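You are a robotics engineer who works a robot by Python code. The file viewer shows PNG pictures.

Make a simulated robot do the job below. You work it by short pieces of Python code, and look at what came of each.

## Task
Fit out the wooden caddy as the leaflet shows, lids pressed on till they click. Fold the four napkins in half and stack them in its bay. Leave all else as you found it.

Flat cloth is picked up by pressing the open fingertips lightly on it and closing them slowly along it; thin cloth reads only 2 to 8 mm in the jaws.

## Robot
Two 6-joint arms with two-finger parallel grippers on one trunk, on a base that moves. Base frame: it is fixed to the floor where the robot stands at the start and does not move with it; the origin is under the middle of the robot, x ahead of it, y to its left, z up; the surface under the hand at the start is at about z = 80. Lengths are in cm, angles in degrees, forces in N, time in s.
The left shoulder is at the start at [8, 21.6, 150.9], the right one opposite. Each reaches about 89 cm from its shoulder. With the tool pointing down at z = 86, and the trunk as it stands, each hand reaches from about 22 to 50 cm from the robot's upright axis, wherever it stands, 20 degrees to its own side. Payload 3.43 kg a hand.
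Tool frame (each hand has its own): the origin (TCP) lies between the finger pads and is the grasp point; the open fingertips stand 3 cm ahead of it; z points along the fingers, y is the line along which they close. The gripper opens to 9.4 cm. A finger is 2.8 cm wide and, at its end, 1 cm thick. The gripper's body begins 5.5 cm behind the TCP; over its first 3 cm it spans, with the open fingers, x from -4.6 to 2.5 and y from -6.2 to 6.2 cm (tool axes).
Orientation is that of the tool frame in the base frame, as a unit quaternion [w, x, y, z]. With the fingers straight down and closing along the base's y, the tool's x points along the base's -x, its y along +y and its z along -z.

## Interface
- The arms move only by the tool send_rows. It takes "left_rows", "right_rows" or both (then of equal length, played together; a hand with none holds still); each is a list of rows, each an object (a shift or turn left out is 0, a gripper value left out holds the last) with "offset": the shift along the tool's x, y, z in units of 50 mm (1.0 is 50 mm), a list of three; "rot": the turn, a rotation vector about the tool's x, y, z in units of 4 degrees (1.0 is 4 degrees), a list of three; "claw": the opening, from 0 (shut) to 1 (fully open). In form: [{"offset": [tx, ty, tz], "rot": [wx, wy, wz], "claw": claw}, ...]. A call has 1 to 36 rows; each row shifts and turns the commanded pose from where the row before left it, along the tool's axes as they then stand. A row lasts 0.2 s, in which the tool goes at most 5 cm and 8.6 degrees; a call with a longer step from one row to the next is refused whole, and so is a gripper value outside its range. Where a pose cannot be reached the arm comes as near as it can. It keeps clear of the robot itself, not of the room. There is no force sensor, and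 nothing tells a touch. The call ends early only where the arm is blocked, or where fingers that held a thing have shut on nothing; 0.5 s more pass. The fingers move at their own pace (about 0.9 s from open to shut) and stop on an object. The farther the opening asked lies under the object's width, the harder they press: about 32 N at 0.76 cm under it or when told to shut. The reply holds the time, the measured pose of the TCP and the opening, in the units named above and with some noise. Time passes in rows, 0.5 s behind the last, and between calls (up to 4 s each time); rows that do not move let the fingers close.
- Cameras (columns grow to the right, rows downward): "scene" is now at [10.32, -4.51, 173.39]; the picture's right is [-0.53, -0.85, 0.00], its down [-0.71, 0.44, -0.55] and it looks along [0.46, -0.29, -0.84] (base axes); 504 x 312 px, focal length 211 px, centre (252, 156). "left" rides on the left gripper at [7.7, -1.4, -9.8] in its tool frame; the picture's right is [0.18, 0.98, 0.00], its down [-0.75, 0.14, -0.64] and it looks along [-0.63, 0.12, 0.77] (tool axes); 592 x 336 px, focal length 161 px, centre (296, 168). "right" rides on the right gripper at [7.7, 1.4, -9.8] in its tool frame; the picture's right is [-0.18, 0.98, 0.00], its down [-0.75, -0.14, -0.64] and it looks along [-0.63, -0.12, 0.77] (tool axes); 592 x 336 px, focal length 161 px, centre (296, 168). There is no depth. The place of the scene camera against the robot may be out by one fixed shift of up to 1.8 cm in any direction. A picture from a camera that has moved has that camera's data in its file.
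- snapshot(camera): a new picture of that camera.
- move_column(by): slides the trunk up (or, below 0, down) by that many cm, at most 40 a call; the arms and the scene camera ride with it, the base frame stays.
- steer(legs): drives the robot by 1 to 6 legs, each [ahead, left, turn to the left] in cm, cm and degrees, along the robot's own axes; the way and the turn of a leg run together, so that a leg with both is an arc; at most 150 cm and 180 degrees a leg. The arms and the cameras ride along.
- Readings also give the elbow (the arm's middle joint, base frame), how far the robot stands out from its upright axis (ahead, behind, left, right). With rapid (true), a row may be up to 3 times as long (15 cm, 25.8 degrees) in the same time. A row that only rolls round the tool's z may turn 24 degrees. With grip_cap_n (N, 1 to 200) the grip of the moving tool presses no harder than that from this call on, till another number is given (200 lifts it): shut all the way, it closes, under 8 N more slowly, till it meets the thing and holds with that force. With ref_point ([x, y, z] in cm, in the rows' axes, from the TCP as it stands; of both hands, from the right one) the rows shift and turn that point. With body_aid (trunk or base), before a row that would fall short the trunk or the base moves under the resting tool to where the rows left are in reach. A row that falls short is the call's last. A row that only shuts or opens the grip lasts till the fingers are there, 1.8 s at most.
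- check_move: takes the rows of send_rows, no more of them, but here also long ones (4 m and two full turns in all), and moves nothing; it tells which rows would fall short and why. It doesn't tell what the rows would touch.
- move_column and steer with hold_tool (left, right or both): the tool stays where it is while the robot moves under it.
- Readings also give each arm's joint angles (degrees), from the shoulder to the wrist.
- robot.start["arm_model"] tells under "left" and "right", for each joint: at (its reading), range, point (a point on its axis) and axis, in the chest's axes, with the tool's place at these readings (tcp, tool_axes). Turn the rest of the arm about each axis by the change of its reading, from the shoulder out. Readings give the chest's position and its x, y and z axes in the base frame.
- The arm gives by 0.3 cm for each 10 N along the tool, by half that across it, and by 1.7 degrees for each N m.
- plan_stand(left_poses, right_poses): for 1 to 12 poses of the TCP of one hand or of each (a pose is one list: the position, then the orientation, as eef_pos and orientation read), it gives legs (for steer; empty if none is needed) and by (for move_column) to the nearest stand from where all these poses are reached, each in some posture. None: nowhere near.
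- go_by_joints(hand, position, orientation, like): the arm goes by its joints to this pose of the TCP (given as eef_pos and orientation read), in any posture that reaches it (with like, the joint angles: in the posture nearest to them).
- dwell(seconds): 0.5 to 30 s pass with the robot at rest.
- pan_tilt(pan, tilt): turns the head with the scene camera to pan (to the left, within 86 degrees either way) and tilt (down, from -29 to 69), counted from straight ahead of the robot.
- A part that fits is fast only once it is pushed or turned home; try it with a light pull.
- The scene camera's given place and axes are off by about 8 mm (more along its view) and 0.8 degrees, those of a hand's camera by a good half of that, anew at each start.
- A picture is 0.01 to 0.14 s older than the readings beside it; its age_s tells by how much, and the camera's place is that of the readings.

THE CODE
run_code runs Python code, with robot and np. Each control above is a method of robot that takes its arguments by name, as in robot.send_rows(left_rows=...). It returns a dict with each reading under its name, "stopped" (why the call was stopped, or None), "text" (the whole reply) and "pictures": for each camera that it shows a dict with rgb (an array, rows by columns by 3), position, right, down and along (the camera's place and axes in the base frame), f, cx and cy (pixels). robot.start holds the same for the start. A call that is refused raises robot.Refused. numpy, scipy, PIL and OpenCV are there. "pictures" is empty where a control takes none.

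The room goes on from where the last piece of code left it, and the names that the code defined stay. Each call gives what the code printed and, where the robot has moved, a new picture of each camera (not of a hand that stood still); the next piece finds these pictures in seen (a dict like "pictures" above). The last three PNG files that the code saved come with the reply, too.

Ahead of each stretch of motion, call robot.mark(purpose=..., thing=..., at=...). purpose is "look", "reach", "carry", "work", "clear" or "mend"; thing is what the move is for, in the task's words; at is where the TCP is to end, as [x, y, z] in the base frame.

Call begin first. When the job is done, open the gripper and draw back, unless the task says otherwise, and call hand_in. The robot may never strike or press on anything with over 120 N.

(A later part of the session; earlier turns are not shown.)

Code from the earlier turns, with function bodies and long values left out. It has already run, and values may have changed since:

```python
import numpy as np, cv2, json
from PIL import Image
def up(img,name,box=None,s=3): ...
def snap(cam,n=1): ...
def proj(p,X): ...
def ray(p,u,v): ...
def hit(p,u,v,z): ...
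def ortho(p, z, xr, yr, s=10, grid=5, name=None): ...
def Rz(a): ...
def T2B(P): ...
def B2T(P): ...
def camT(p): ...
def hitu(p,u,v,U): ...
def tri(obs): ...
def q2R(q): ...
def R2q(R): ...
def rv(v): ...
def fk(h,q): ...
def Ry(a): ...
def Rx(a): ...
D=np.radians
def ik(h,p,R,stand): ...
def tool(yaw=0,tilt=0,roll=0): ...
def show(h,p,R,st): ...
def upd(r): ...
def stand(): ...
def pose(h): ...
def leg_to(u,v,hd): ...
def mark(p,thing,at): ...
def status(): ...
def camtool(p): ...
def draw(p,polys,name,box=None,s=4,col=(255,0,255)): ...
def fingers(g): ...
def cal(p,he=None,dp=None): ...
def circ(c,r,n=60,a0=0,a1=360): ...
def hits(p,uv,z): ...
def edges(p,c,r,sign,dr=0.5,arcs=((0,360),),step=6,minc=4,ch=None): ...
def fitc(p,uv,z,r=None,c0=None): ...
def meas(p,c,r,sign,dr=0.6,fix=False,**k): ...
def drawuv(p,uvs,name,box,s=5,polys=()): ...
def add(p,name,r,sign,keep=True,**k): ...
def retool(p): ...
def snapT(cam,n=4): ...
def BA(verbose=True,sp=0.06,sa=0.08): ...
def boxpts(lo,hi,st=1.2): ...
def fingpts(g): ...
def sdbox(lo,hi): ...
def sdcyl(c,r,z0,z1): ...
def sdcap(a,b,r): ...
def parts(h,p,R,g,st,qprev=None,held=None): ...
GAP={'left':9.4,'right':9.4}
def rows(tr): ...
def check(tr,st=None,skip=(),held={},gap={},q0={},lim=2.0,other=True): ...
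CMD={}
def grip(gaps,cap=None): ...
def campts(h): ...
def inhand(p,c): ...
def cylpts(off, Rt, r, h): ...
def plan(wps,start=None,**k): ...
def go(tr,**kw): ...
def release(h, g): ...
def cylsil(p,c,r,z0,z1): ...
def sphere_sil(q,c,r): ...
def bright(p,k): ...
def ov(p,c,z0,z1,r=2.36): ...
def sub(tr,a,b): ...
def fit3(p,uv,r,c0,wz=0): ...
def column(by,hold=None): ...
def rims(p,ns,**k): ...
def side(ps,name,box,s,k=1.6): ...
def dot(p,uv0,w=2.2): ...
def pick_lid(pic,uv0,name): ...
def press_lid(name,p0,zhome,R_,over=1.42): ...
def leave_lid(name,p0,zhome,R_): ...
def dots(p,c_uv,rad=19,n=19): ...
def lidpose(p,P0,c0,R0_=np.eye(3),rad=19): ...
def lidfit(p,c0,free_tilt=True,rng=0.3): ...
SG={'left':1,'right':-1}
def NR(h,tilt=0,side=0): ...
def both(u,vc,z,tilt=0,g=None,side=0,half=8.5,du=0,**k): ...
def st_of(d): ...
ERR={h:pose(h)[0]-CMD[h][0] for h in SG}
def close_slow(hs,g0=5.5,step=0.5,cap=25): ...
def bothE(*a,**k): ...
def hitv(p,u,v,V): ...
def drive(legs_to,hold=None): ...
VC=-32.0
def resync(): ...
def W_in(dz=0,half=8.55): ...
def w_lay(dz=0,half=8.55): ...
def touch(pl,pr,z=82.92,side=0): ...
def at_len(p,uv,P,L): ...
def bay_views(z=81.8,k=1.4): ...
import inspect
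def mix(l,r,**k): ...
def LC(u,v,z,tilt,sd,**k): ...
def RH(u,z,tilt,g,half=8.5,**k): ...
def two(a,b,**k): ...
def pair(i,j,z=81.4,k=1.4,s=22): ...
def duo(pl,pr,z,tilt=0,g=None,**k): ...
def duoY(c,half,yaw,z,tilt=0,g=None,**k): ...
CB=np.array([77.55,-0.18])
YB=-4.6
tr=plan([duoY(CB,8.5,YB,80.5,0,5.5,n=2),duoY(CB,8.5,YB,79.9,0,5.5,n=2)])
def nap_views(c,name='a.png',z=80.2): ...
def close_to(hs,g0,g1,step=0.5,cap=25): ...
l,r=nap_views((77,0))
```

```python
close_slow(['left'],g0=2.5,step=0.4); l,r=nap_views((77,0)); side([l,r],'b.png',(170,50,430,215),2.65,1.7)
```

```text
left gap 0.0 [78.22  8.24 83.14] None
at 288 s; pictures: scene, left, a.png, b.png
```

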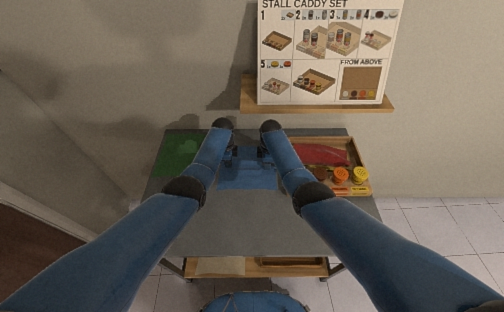

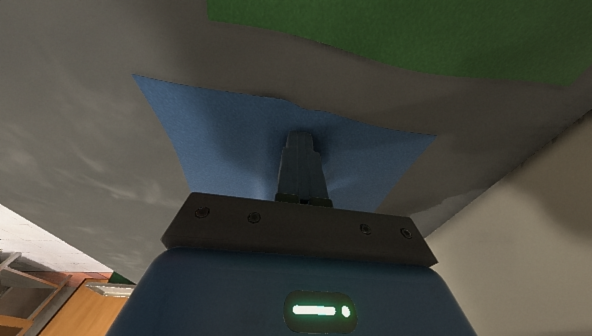

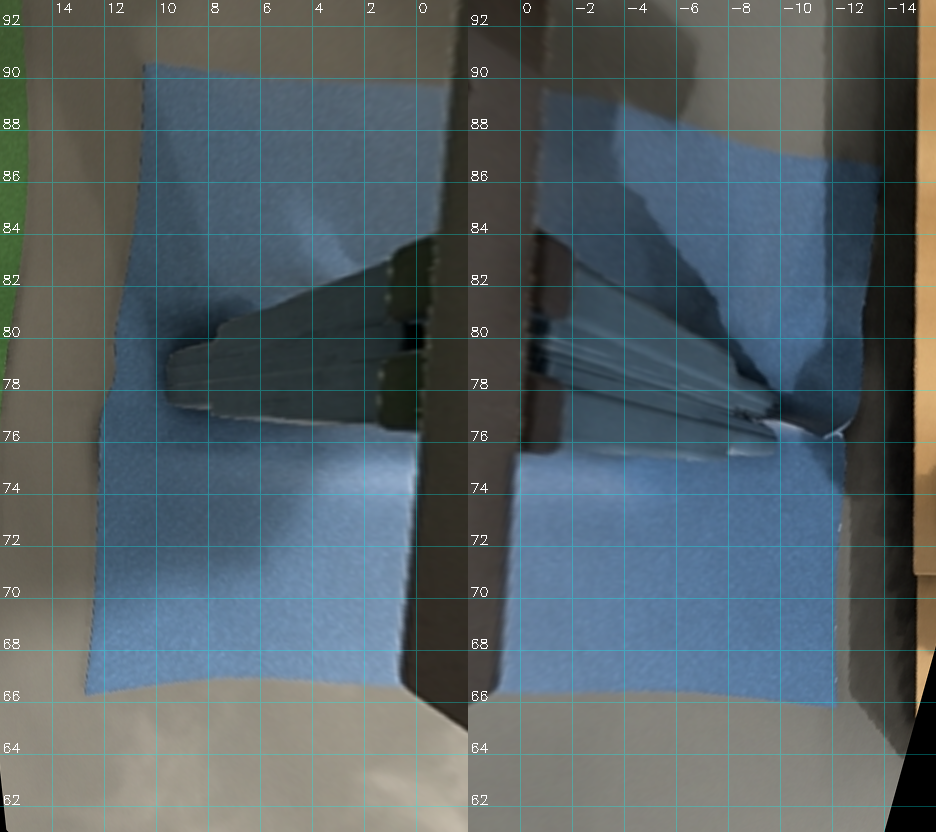

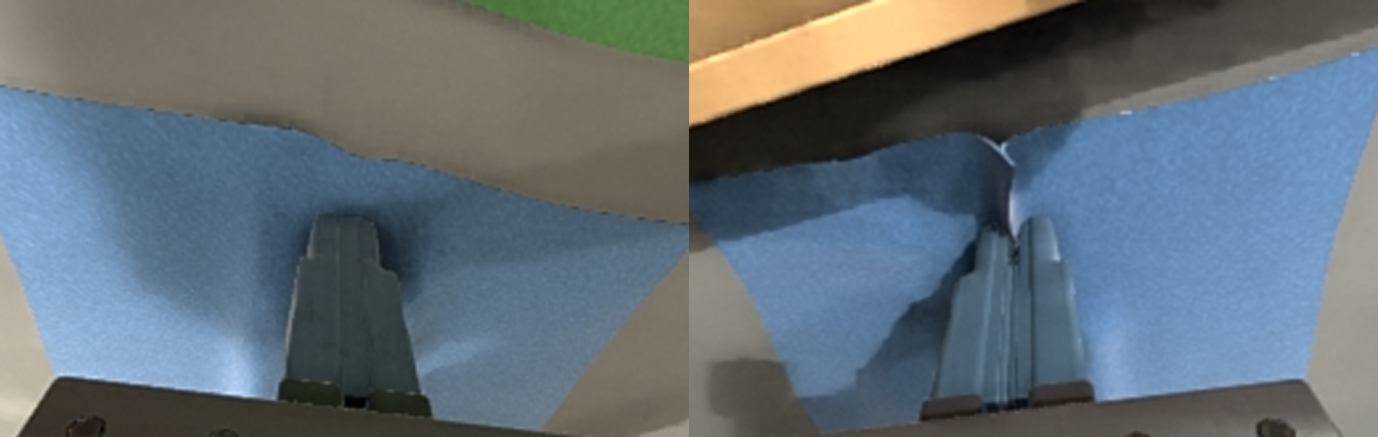

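```python
mark('mend','blue napkin',[78.2,8.3,85])
a=duoY(CB,8.5,YB,81.2,1.5,0.0,n=1); b=duoY(CB,8.5,YB,82.0,3,6.0,n=4); rr=duoY(CB,8.5,YB,80.6,1.5); rr2=duoY(CB,8.5,YB,81.0,3)
tr=plan([two(a,rr,n=1),two(b,rr2,n=3)]); check(tr); go(tr)
l,r=nap_views((77,0)); side([l,r],'b.png',(170,50,430,215),2.65,1.7)
```

```text
left rows 6 min margin 28 at 6 [-11.  41.   0.  48.  -0. -87. -83.] max d 67.1 max jump 5 end q [-11.  41.   0.  48.  -0. -87. -83.]
right rows 6 min margin 29 at 6 [-15.  40.   0.  49.  -1. -86. -71.] max d 66.5 max jump 3 end q [-15.  40.   0.  49.  -1. -86. -71.]
  arms apart 7.8 (5, 'body', 'body')
  close: ['r finger-table -0.3@0', 'l finger-table -0.3@0', 'r fore-shelf 1.1@2', 'r wrist-shelf 1.5@2']
left at [78.12  8.26 85.01] err [ 0.06 -0.13  0.  ] rot err [ 0.04  0.36 -0.16] gap 5.98
right at [76.7  -8.64 83.94] err [-0.02 -0.07 -0.03] rot err [ 0.   -0.05 -0.  ] gap 0.17
t 289.6 trunk 134.02
at 290 s; pictures: scene, right, left, a.png, b.png
```

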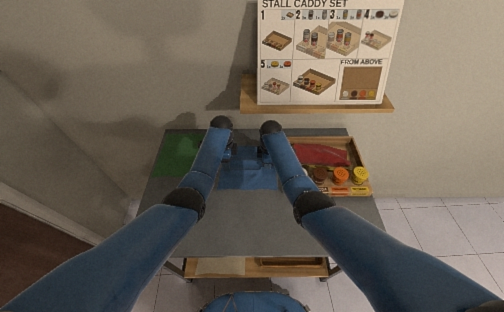

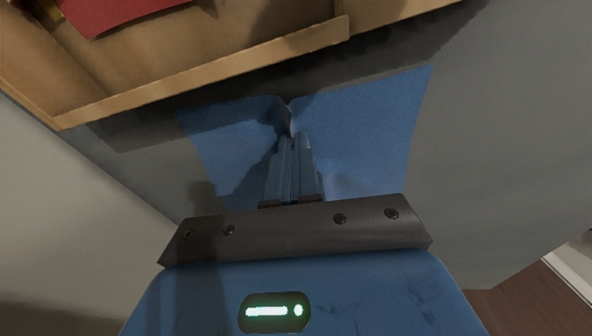

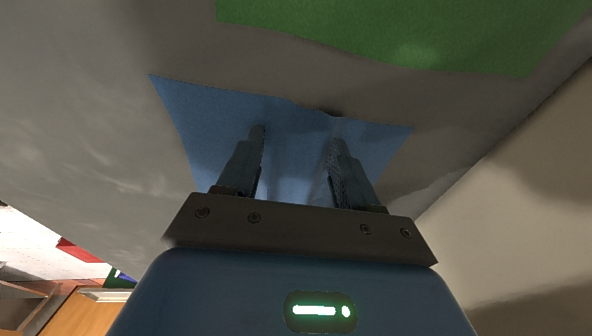

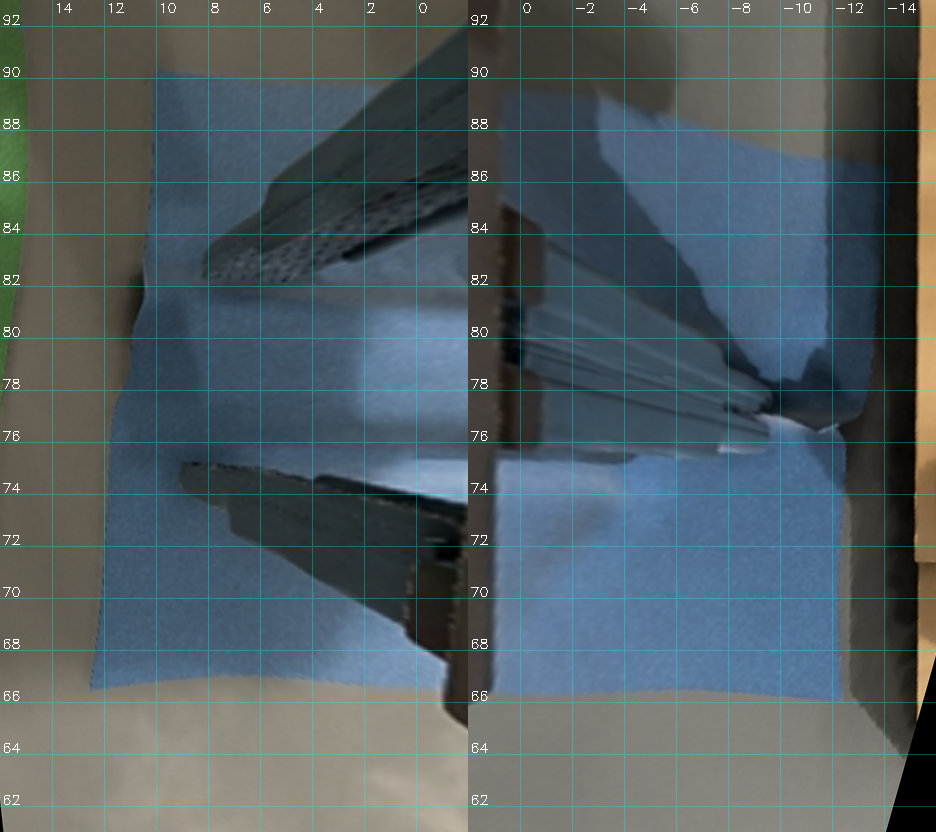

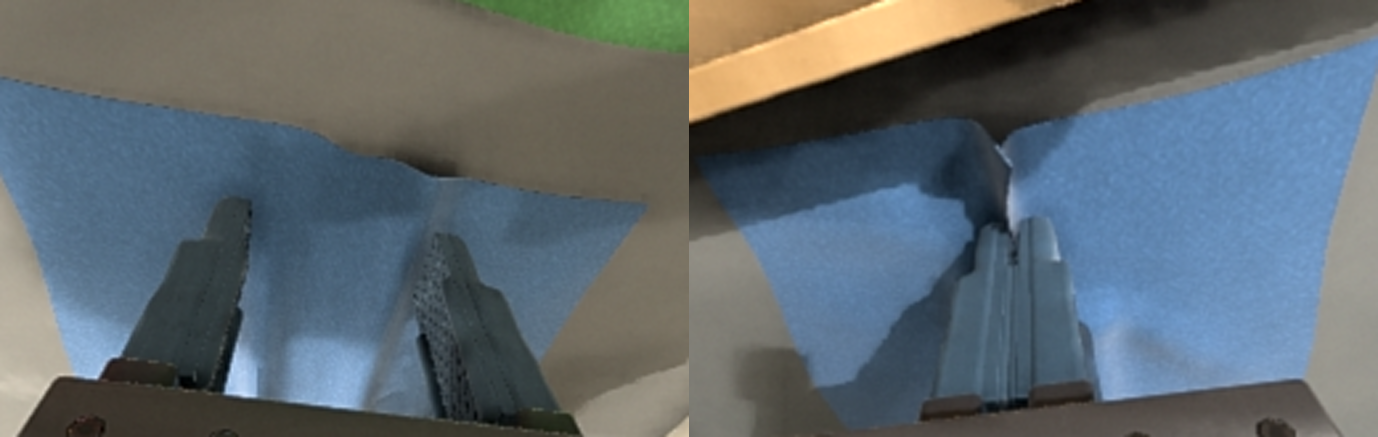

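```python
CB2=CB+[0.1,0]
def LB(z,tilt,g,**k):
    d={'left':duoY(CB2,8.5,YB,z,tilt,g)['left']}; d.update(k); return d
tr=plan([LB(81.7,1.5,7.4,n=3),LB(80.5,0,7.4,n=2),LB(79.9,0,7.4,n=2)]); check(tr); go(tr)
print('give',pose('left')[0]-CMD['left'][0]-ERR['left'])
l,r=nap_views((77,0),'c.png')
close_to(['left'],7.4,4.6,step=0.4); l,r=nap_views((77,0)); side([l,r],'b.png',(170,50,430,215),2.65,1.7)
```

```text
left rows 9 min margin 28 at 0 [-11.  41.   0.  49.  -0. -87. -83.] max d 67.0 max jump 3 end q [-11.  46.   0.  35.   0. -82. -84.]
  arms apart 7.9 (0, 'body', 'body')
  close: ['l finger-table -0.3@9']
left at [78.36  8.27 83.14] err [ 0.04 -0.11  0.23] rot err [-0.16 -0.02 -0.16] gap 7.28
t 291.5 trunk 134.03
give [ 0.02 -0.02  0.24]
left gap 4.51 [78.35  8.23 83.14] None
at 295 s; pictures: scene, left, c.png, a.png, b.png
```

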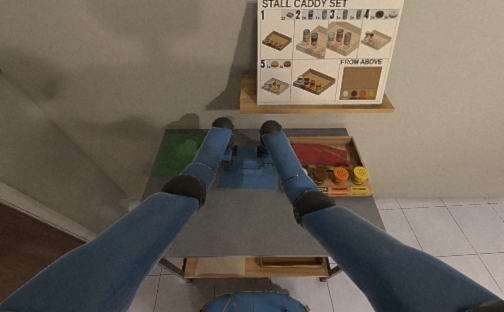

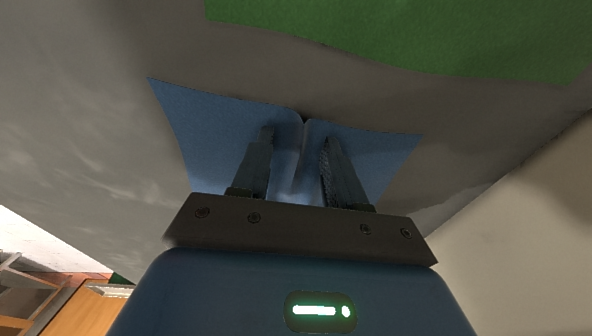

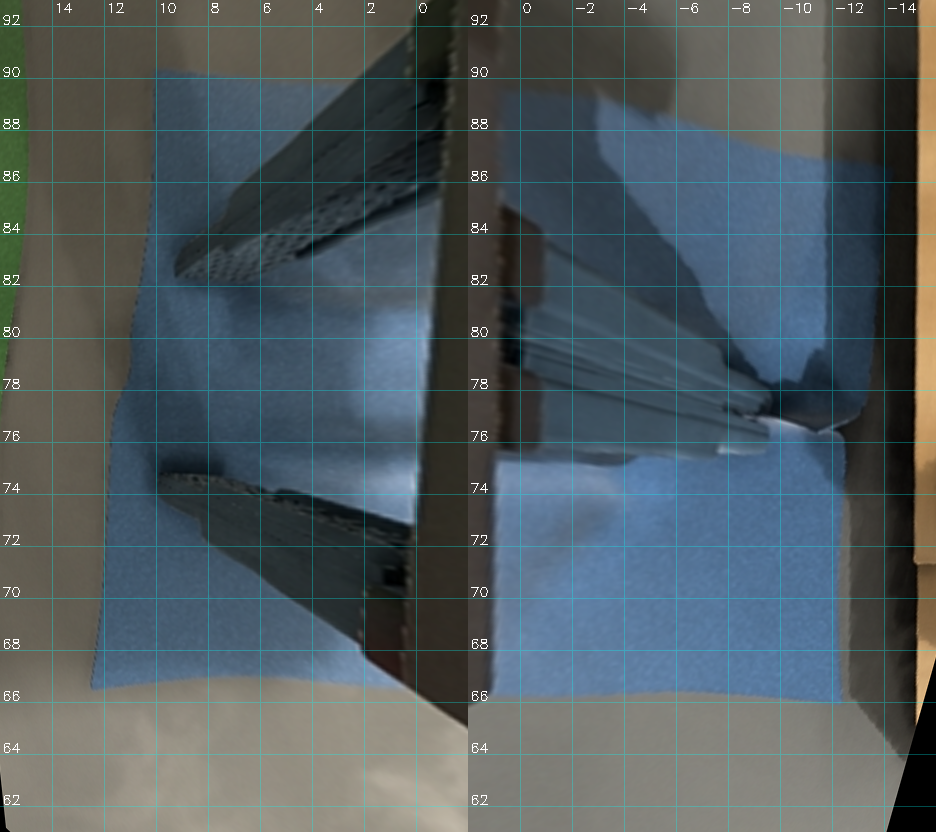

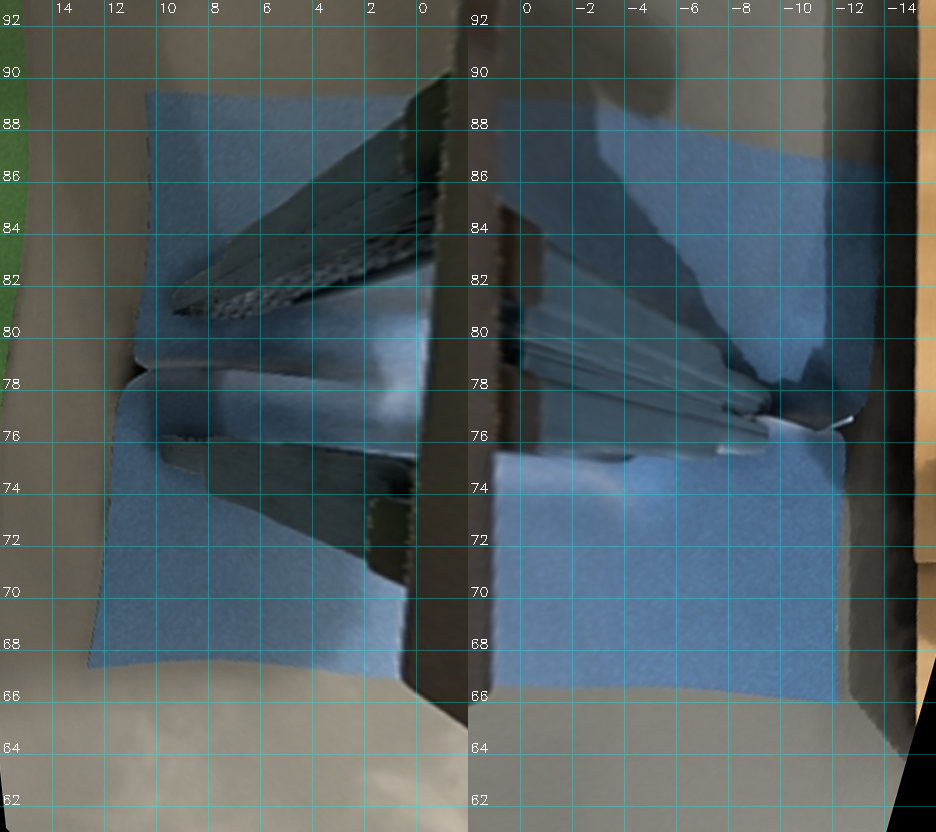

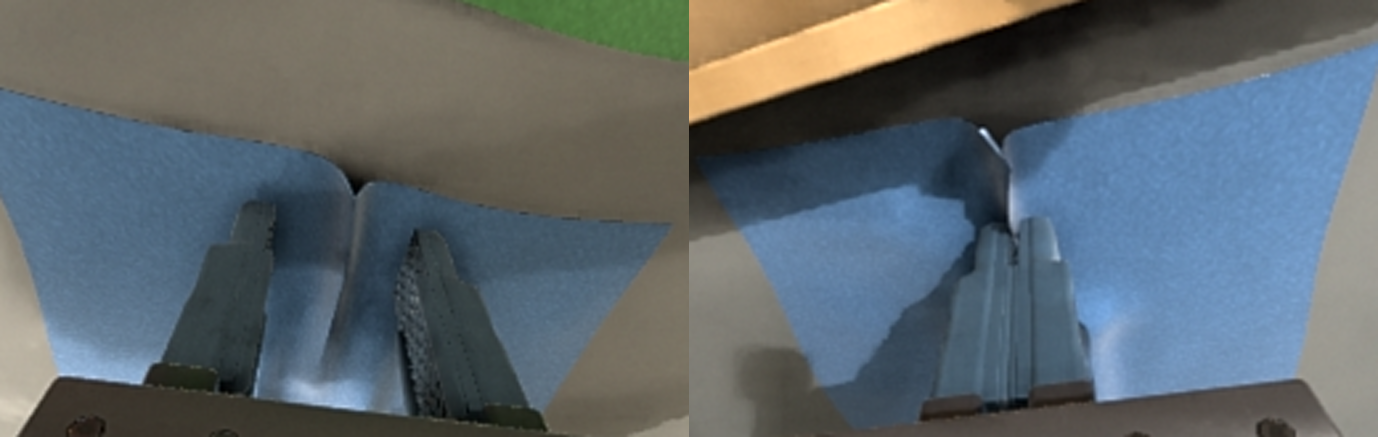

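```python
close_slow(['left'],g0=4.6,step=0.5); l,r=nap_views((77,0)); side([l,r],'b.png',(170,50,430,215),2.65,1.7)
```

```text
left gap 0.21 [78.32  8.22 83.14] None
at 300 s; pictures: scene, left, a.png, b.png
```

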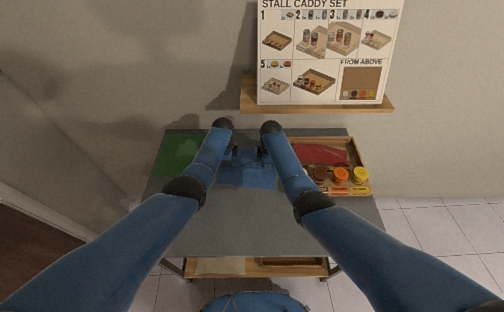

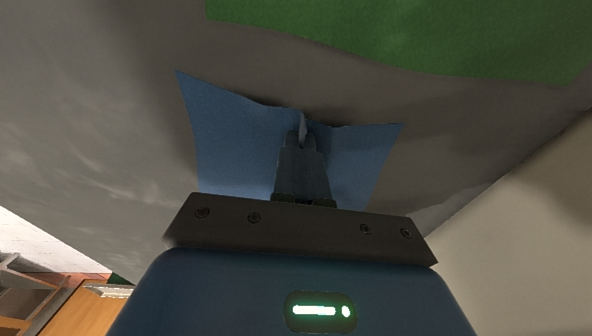

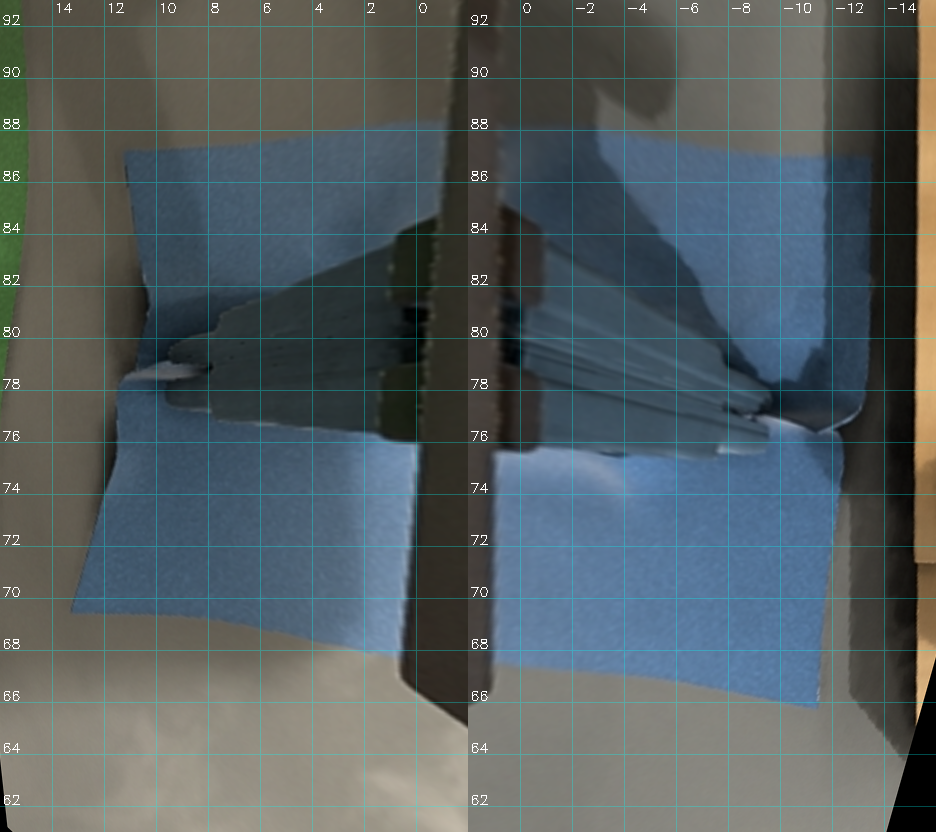

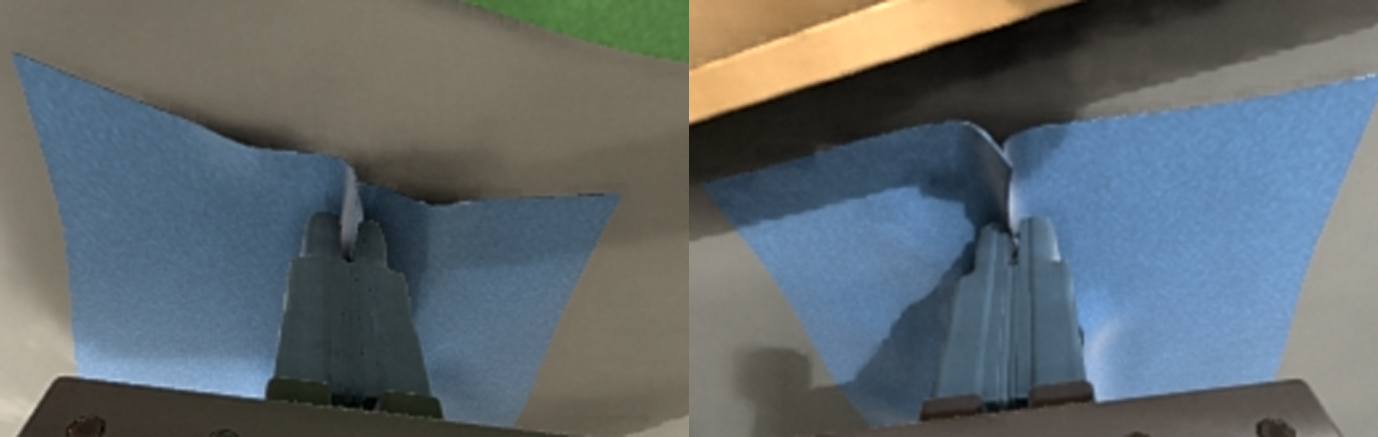

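```python
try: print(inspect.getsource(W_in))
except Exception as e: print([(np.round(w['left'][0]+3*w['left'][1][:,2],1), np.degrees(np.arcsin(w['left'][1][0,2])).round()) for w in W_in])
def hang(c,z,tilt,yaw=0,half=8.68,dl=1.3,ang=0,g=None,**k):
    """dl: how much farther down the cloth the left fingertips sit; ang: the way the cloth leaves the fingers (0 down, 90 back)"""
    d=duoY(c,half,yaw,z,tilt,g,**k); o=0.5*dl*np.array([np.sin(D(ang)),0,-np.cos(D(ang))])
    for h in SG: d[h]=(d[h][0]+SG[h]*o,*d[h][1:])
    return d
wps=[hang(CB,82.2,7,YB,half=8.52,dl=1.0,v=1.2),hang(CB+[0.3,0],87,22,YB*0.7,half=8.6,v=1.8),hang(CB+[1,-0.5],92.5,42,YB*0.3,v=2.0),hang((79.5,-3),97.3,55,0,v=2.0)]
tr=plan(wps); check(tr)
```

```text
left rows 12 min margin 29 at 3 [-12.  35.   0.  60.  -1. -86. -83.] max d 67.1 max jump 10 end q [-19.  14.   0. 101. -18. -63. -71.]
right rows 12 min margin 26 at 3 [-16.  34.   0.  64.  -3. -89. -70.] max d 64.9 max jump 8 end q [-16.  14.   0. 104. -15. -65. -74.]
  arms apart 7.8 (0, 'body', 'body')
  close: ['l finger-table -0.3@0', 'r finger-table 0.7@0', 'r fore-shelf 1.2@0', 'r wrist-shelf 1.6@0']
at 300 s; pictures: none, as the robot has not moved
```

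```python
mark('work','blue napkin',[77,-3,99]); go(tr); status()
l=snapT('left'); r=snapT('right'); s=snapT('scene')
side([l,r],'b.png',(170,40,430,215),2.65,1.7); side([s],'a.png',(190,100,330,210),6,1.4)
```

```text
left at [77.04  5.61 98.43] err [ 0.01 -0.16  0.05] rot err [ 0.07  0.16 -0.1 ] gap 0.24
right at [ 76.99 -11.71  99.63] err [-0.06 -0.1  -0.01] rot err [-0.06  0.07  0.01] gap 0.21
t 302.8 trunk 134.02
t 302.8 stopped None stand [ 11.89  -1.73   0.15 134.02] out [68.0, 40.0, 36.0, 36.0]
  left [77.04  5.61 98.43] z [ 0.82 -0.   -0.58] y [ 0.58 -0.    0.82] gap 0.24 [-19.6, 14.4, 0.0, 101.1, -17.7, -63.3, -70.5]
  right [ 76.99 -11.71  99.63] z [ 0.82 -0.   -0.57] y [-0.57 -0.   -0.82] gap 0.21 [-15.9, 13.7, 0.0, 104.5, -14.6, -65.1, -74.4]
at 304 s; pictures: scene, right, left, b.png, a.png
```

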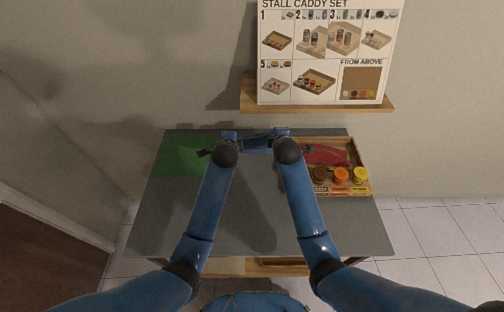

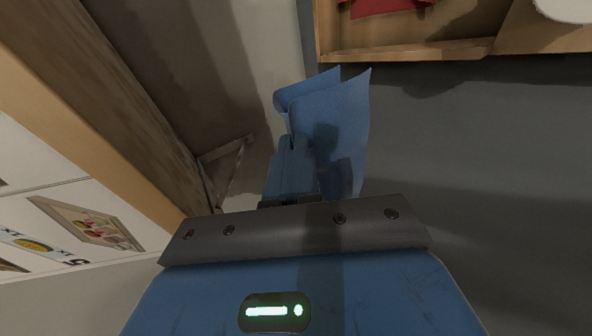

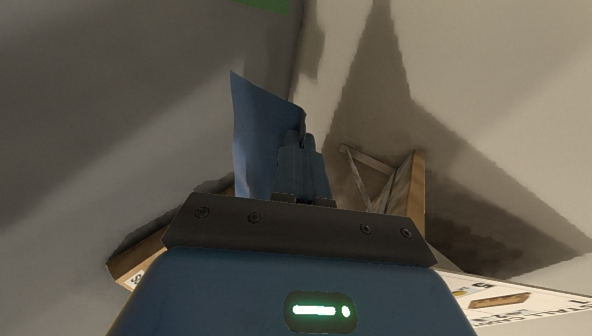

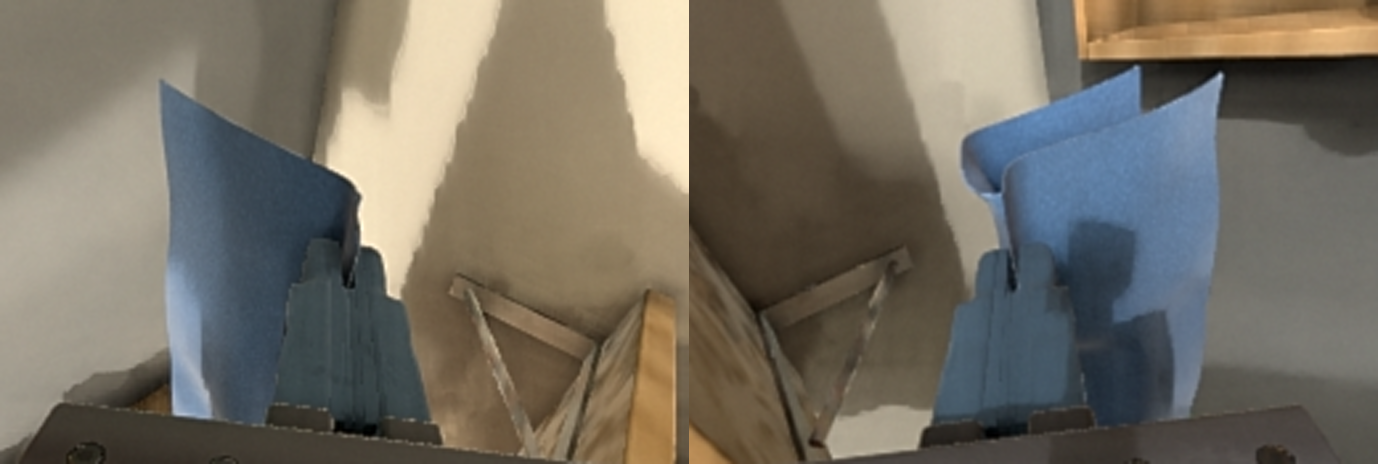

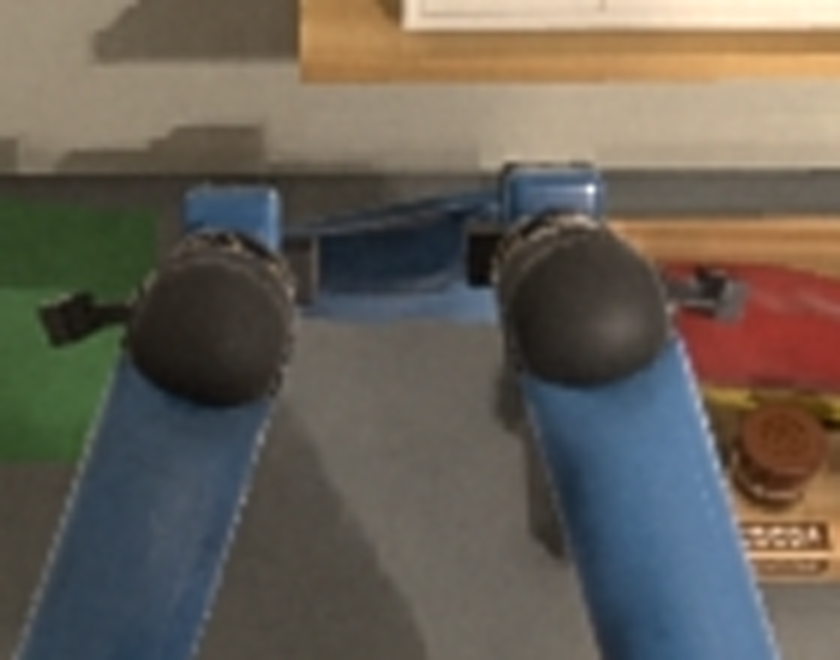

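```python
mark('carry','blue napkin',[77,-25,99])
drive((11.9,-23.5,0.0)); resync()
def lay_in(dl,half=8.68,z0=92.6): return [hang((83.5,VC+1.5),96.2,58,half=half,dl=dl,v=1.8),hang((87.5,VC),z0,55,half=half,dl=dl,v=1.3)]
def lay_dn(dl,half=8.68,dz=0): return [hang((87.1,VC),91.5+dz,52,half=half,dl=dl,ang=5,v=0.9),hang((84.2,VC),90.7+dz,44,half=half,dl=dl,ang=22,v=1.2),hang((81.2,VC),88.6+dz,32,half=half,dl=dl,ang=45,v=1.3,w=4.5),hang((78.3,VC),85.8+dz,16,half=half,dl=dl,ang=68,v=1.3,w=4.5),hang((76.8,VC),83.8+dz,8,half=half,dl=dl,ang=82,v=1.1,w=4.5)]
tr=plan(lay_in(1.3)+lay_dn(1.3)); check(tr)
```

```text
t 306.3 stopped None stand [ 11.99 -24.16   0.31 134.02] out [68.0, 40.0, 35.0, 36.0]
  left [ 77.11 -16.63  98.42] z [ 0.82  0.   -0.57] y [ 0.57 -0.    0.82] gap 0.24 [-19.6, 14.4, 0.0, 101.1, -17.7, -63.4, -70.5]
  right [ 77.15 -33.96  99.64] z [ 0.82  0.   -0.57] y [-0.57 -0.   -0.82] gap 0.21 [-15.9, 13.7, 0.0, 104.5, -14.5, -65.1, -74.5]
{'left': array([ 0.01, -0.14,  0.04]), 'right': array([-0.02, -0.09, -0.  ])}
left rows 22 min margin 29 at 22 [-21.  40.   0.  53.  -3. -86. -69.] max d 64.1 max jump 4 end q [-21.  40.   0.  53.  -3. -86. -69.]
right rows 22 min margin 21 at 22 [ -5.  30.   0.  72.  -1. -94. -85.] max d 59.5 max jump 5 end q [ -5.  30.   0.  72.  -1. -94. -85.]
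  arms apart 8.1 (0, 'body', 'body')
  close: ['l fore-shelf 1.3@22', 'r body-shelf 1.6@5', 'l wrist-shelf 1.7@22']
at 306 s; pictures: scene, right, left
```

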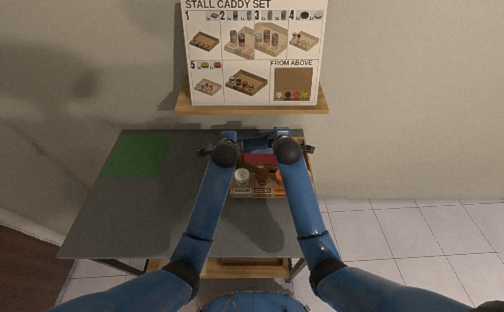

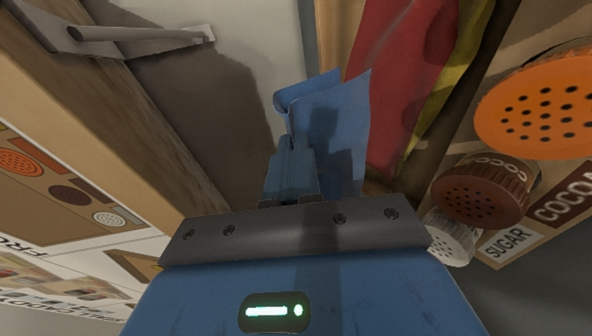

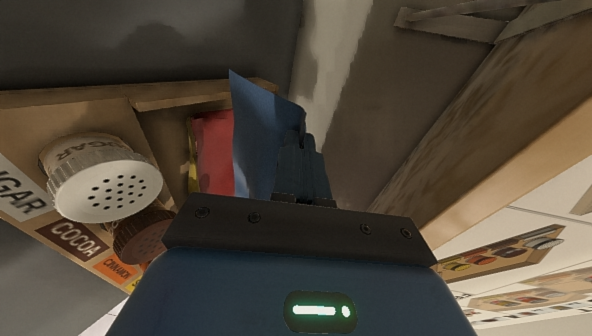

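```python
VC=-31.8
mark('carry','blue napkin',[76.4,-31.8,86.8])
go(plan(lay_in(1.3))); l=snapT('left'); r=snapT('right'); side([l,r],'b.png',(150,30,430,215),2.45,1.7)
```

```text
left at [ 85.1  -23.21  93.73] err [ 0.05 -0.09  0.06] rot err [ 0.15 -0.16  0.2 ] gap 0.24
right at [ 85.03 -40.52  94.91] err [-0.01 -0.04 -0.06] rot err [ 0.07 -0.35  0.05] gap 0.21
t 309.5 trunk 134.02
at 310 s; pictures: scene, right, left, b.png
```

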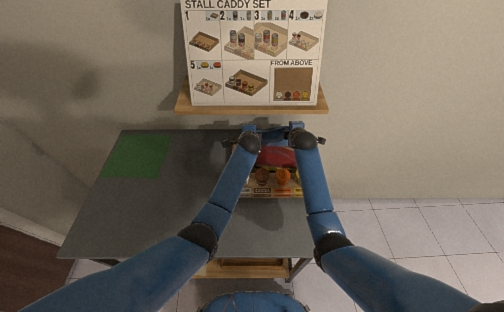

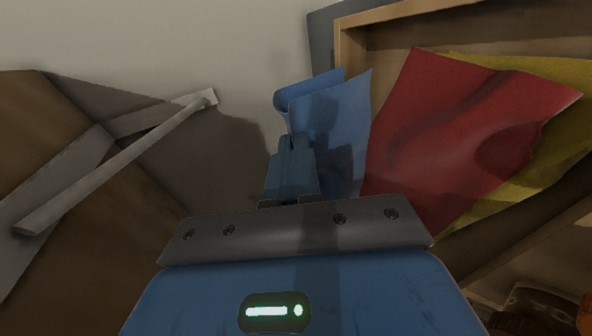

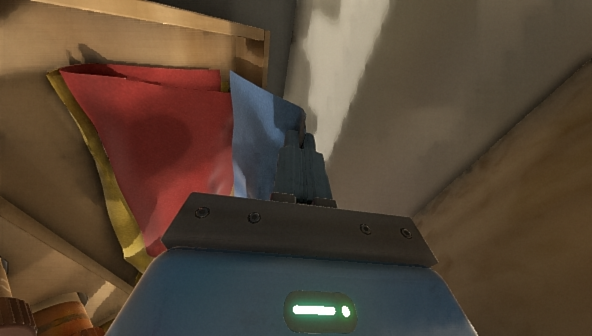

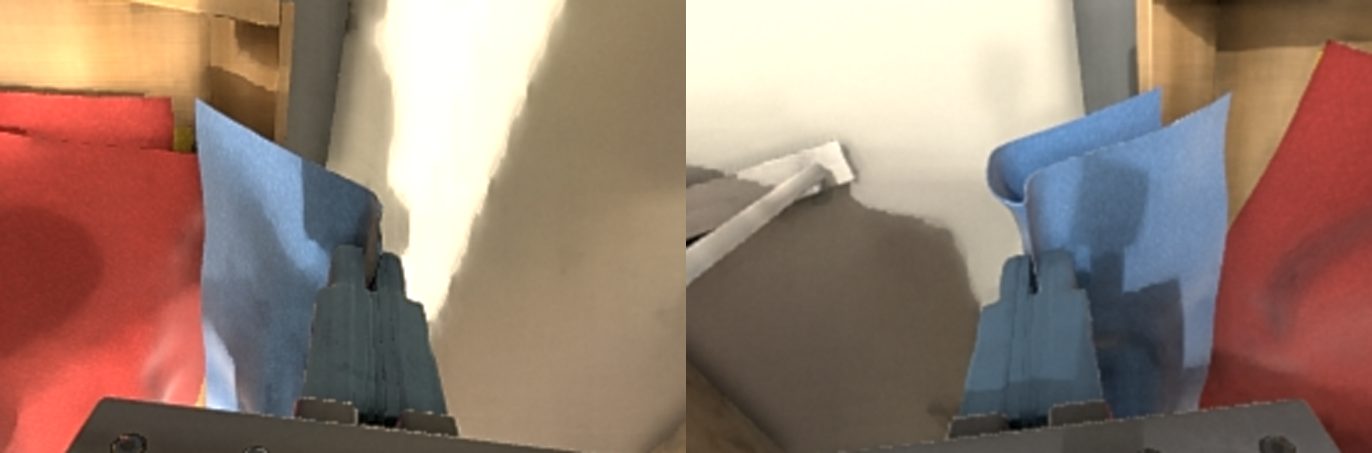

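```python
go(plan(lay_dn(1.3))); l,r=bay_views(81.9)
```

```text
left at [ 77.06 -23.14  86.78] err [ 0.04 -0.02  0.1 ] rot err [-0.14  0.11  0.11] gap 0.21
right at [ 75.72 -40.54  86.81] err [-0.02 -0.06 -0.05] rot err [0.18 0.15 0.13] gap 0.17
t 312.7 trunk 134.02
at 313 s; pictures: scene, right, left, a.png, b.png
```

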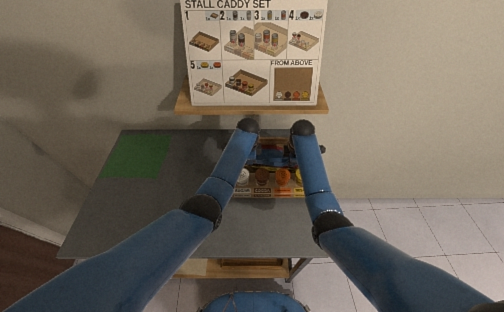

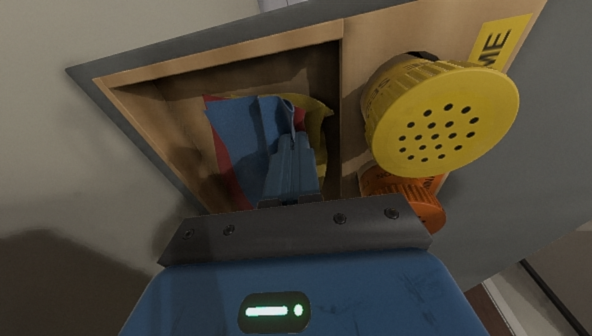

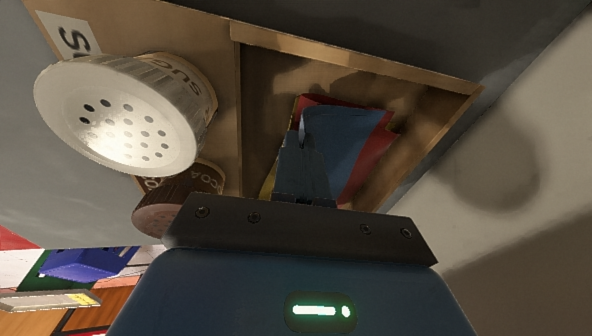

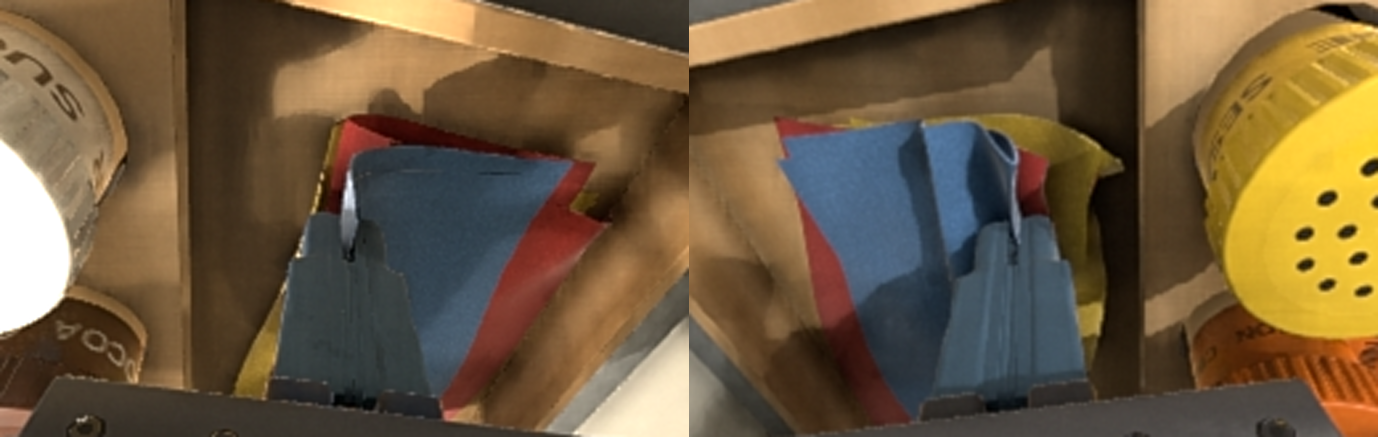

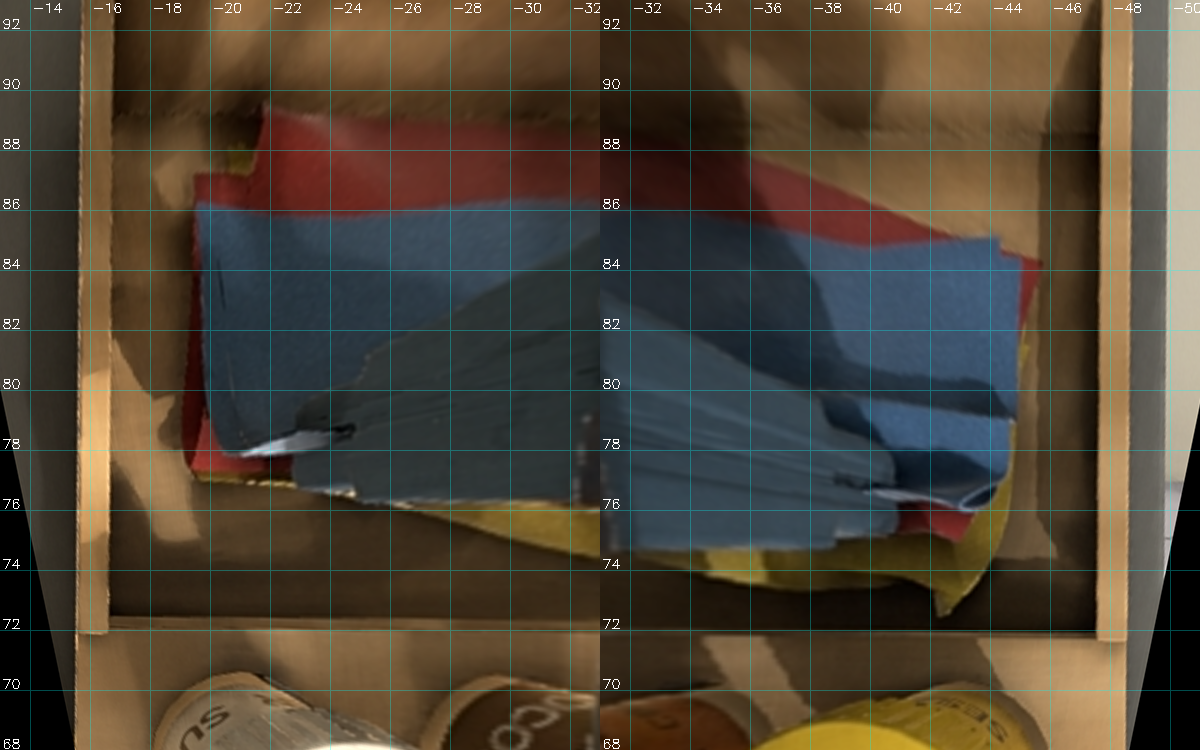

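```python
mark('clear','blue napkin',[77.6,-31.8,94.7])
go(plan([hang((76.2,VC),83.6,6.5,dl=1.5,ang=88,n=2)]))
for h in SG: GAP[h]=0.6
wps=[hang((76.2,VC),83.7,6.5,dl=1.5,ang=88,g=2.4,n=3),hang((75.3,VC),87,6,dl=1.2,ang=90,g=2.4,n=4),hang((76,VC+0.5),92.5,24,dl=0.0,g=4.0,half=8.5,n=3)]
tr=plan(wps); check(tr); go(tr); l,r=bay_views(82.0)
```

```text
left at [ 76.61 -23.17  86.63] err [ 0.   -0.05  0.08] rot err [-0.24 -0.17  0.13] gap 0.21
right at [ 75.07 -40.54  86.58] err [-0.04 -0.06 -0.03] rot err [0.22 0.06 0.06] gap 0.17
t 313.8 trunk 134.02
left rows 12 min margin 20 at 9 [-22.  35.   0.  71.  -4. -95. -69.] max d 64.2 max jump 8 end q [-24.  28.   0.  87.  -9. -93. -69.]
right rows 12 min margin 14 at 8 [  -5.   29.    0.   79.   -1. -101.  -84.] max d 59.5 max jump 6 end q [ -7.  22.   0.  97.  -3. -95. -84.]
  arms apart 7.8 (12, 'body', 'body')
  close: ['r finger-block 1.0@5', 'r finger-sesame_lid 1.0@5', 'l fore-shelf 1.2@3', 'r finger-sesame 1.5@7', 'l wrist-shelf 1.6@3', 'l finger-sugar_lid 1.9@8']
left at [ 74.76 -22.87  95.36] err [-0.02 -0.07  0.12] rot err [-0.16  0.3  -0.07] gap 3.85
right at [ 74.77 -39.87  95.24] err [-0.01 -0.07 -0.  ] rot err [-0.05 -0.09  0.12] gap 4.09
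t 322.6 trunk 134.02
at 323 s; pictures: scene, right, left, a.png, b.png
```

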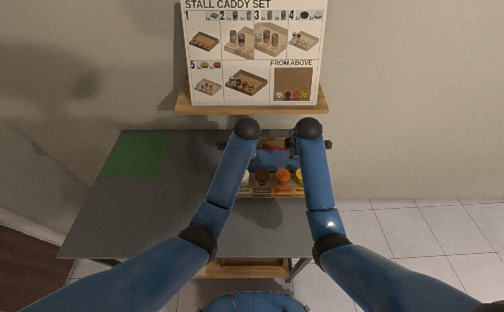

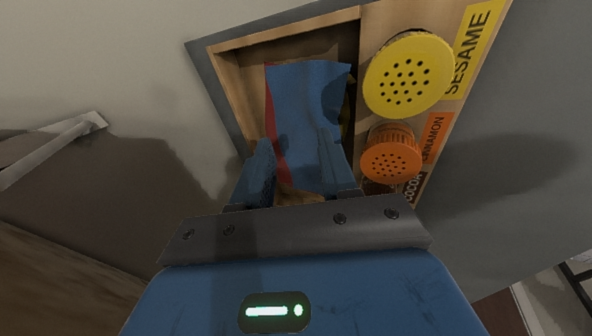

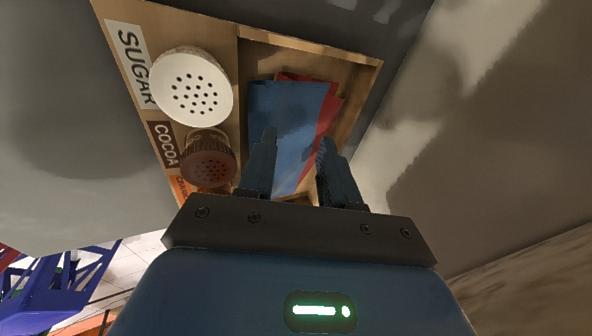

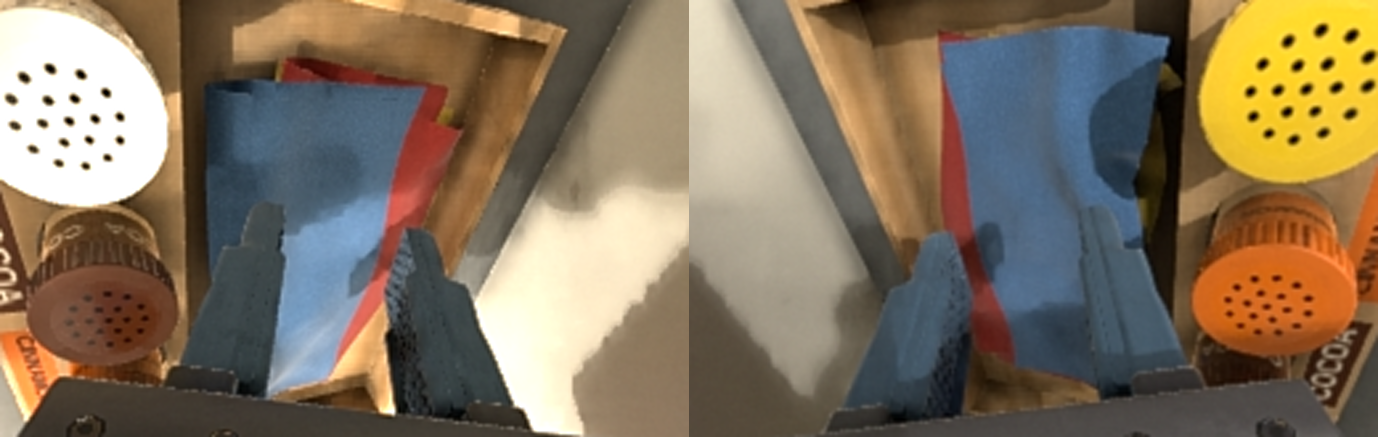

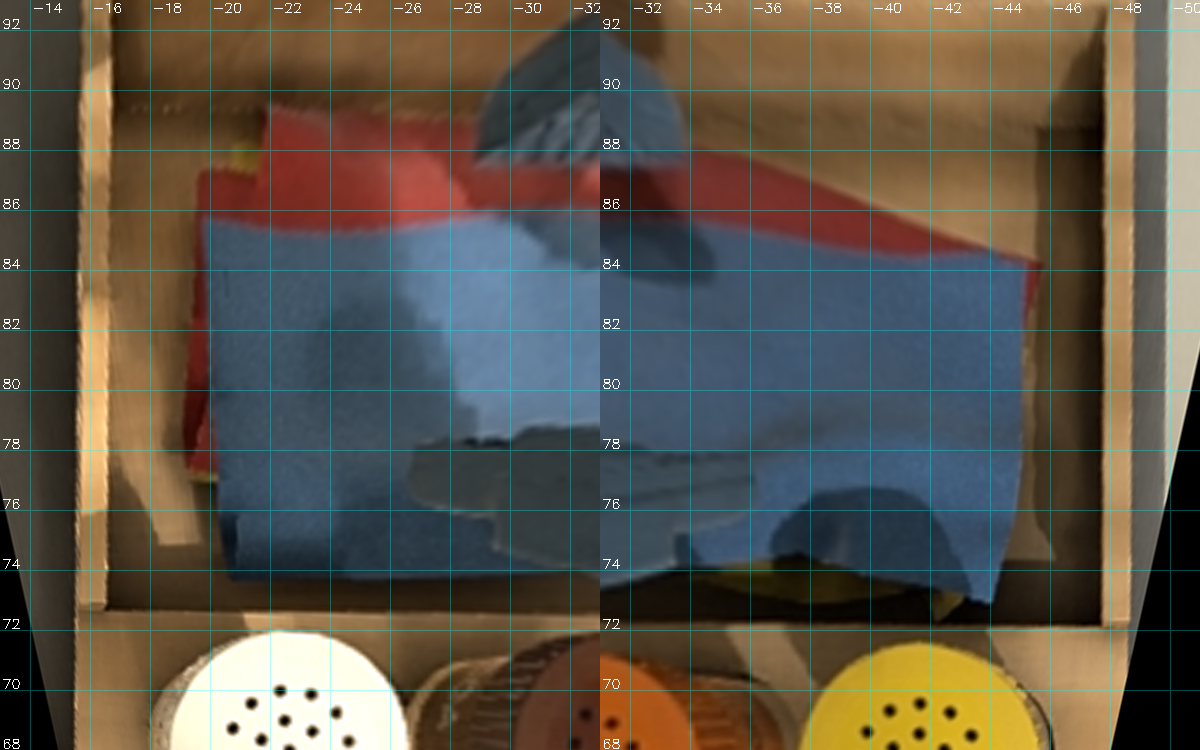

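```python
mark('reach','green napkin',[74.8,20.5,95.3])
drive((11.9,27.3,0.0)); resync()
l=snapT('left'); r=snapT('right'); s=snapT('scene')
ia=ortho(bright(l,1.4),80.2,(66,101),(10,46),16,grid=2); ib=ortho(bright(s,1.4),80.2,(66,101),(10,46),16,grid=2)
Image.fromarray(np.hstack([ia,ib])).save('a.png')
```

```text
t 325.6 stopped None stand [ 12.    27.61  -0.16 134.02] out [67.0, 40.0, 36.0, 37.0]
  left [74.8  28.22 95.35] z [ 0.4  -0.01 -0.92] y [ 0.92 -0.01  0.4 ] gap 3.85 [-23.9, 28.6, 0.0, 86.6, -9.2, -93.2, -68.7]
  right [74.63 11.21 95.32] z [ 0.41 -0.01 -0.91] y [-0.91  0.01 -0.41] gap 4.09 [-6.8, 22.1, 0.0, 96.9, -3.0, -95.1, -83.9]
{'left': array([-0.01, -0.13,  0.11]), 'right': array([-0.03, -0.15,  0.08])}
at 326 s; pictures: scene, right, left, a.png
```

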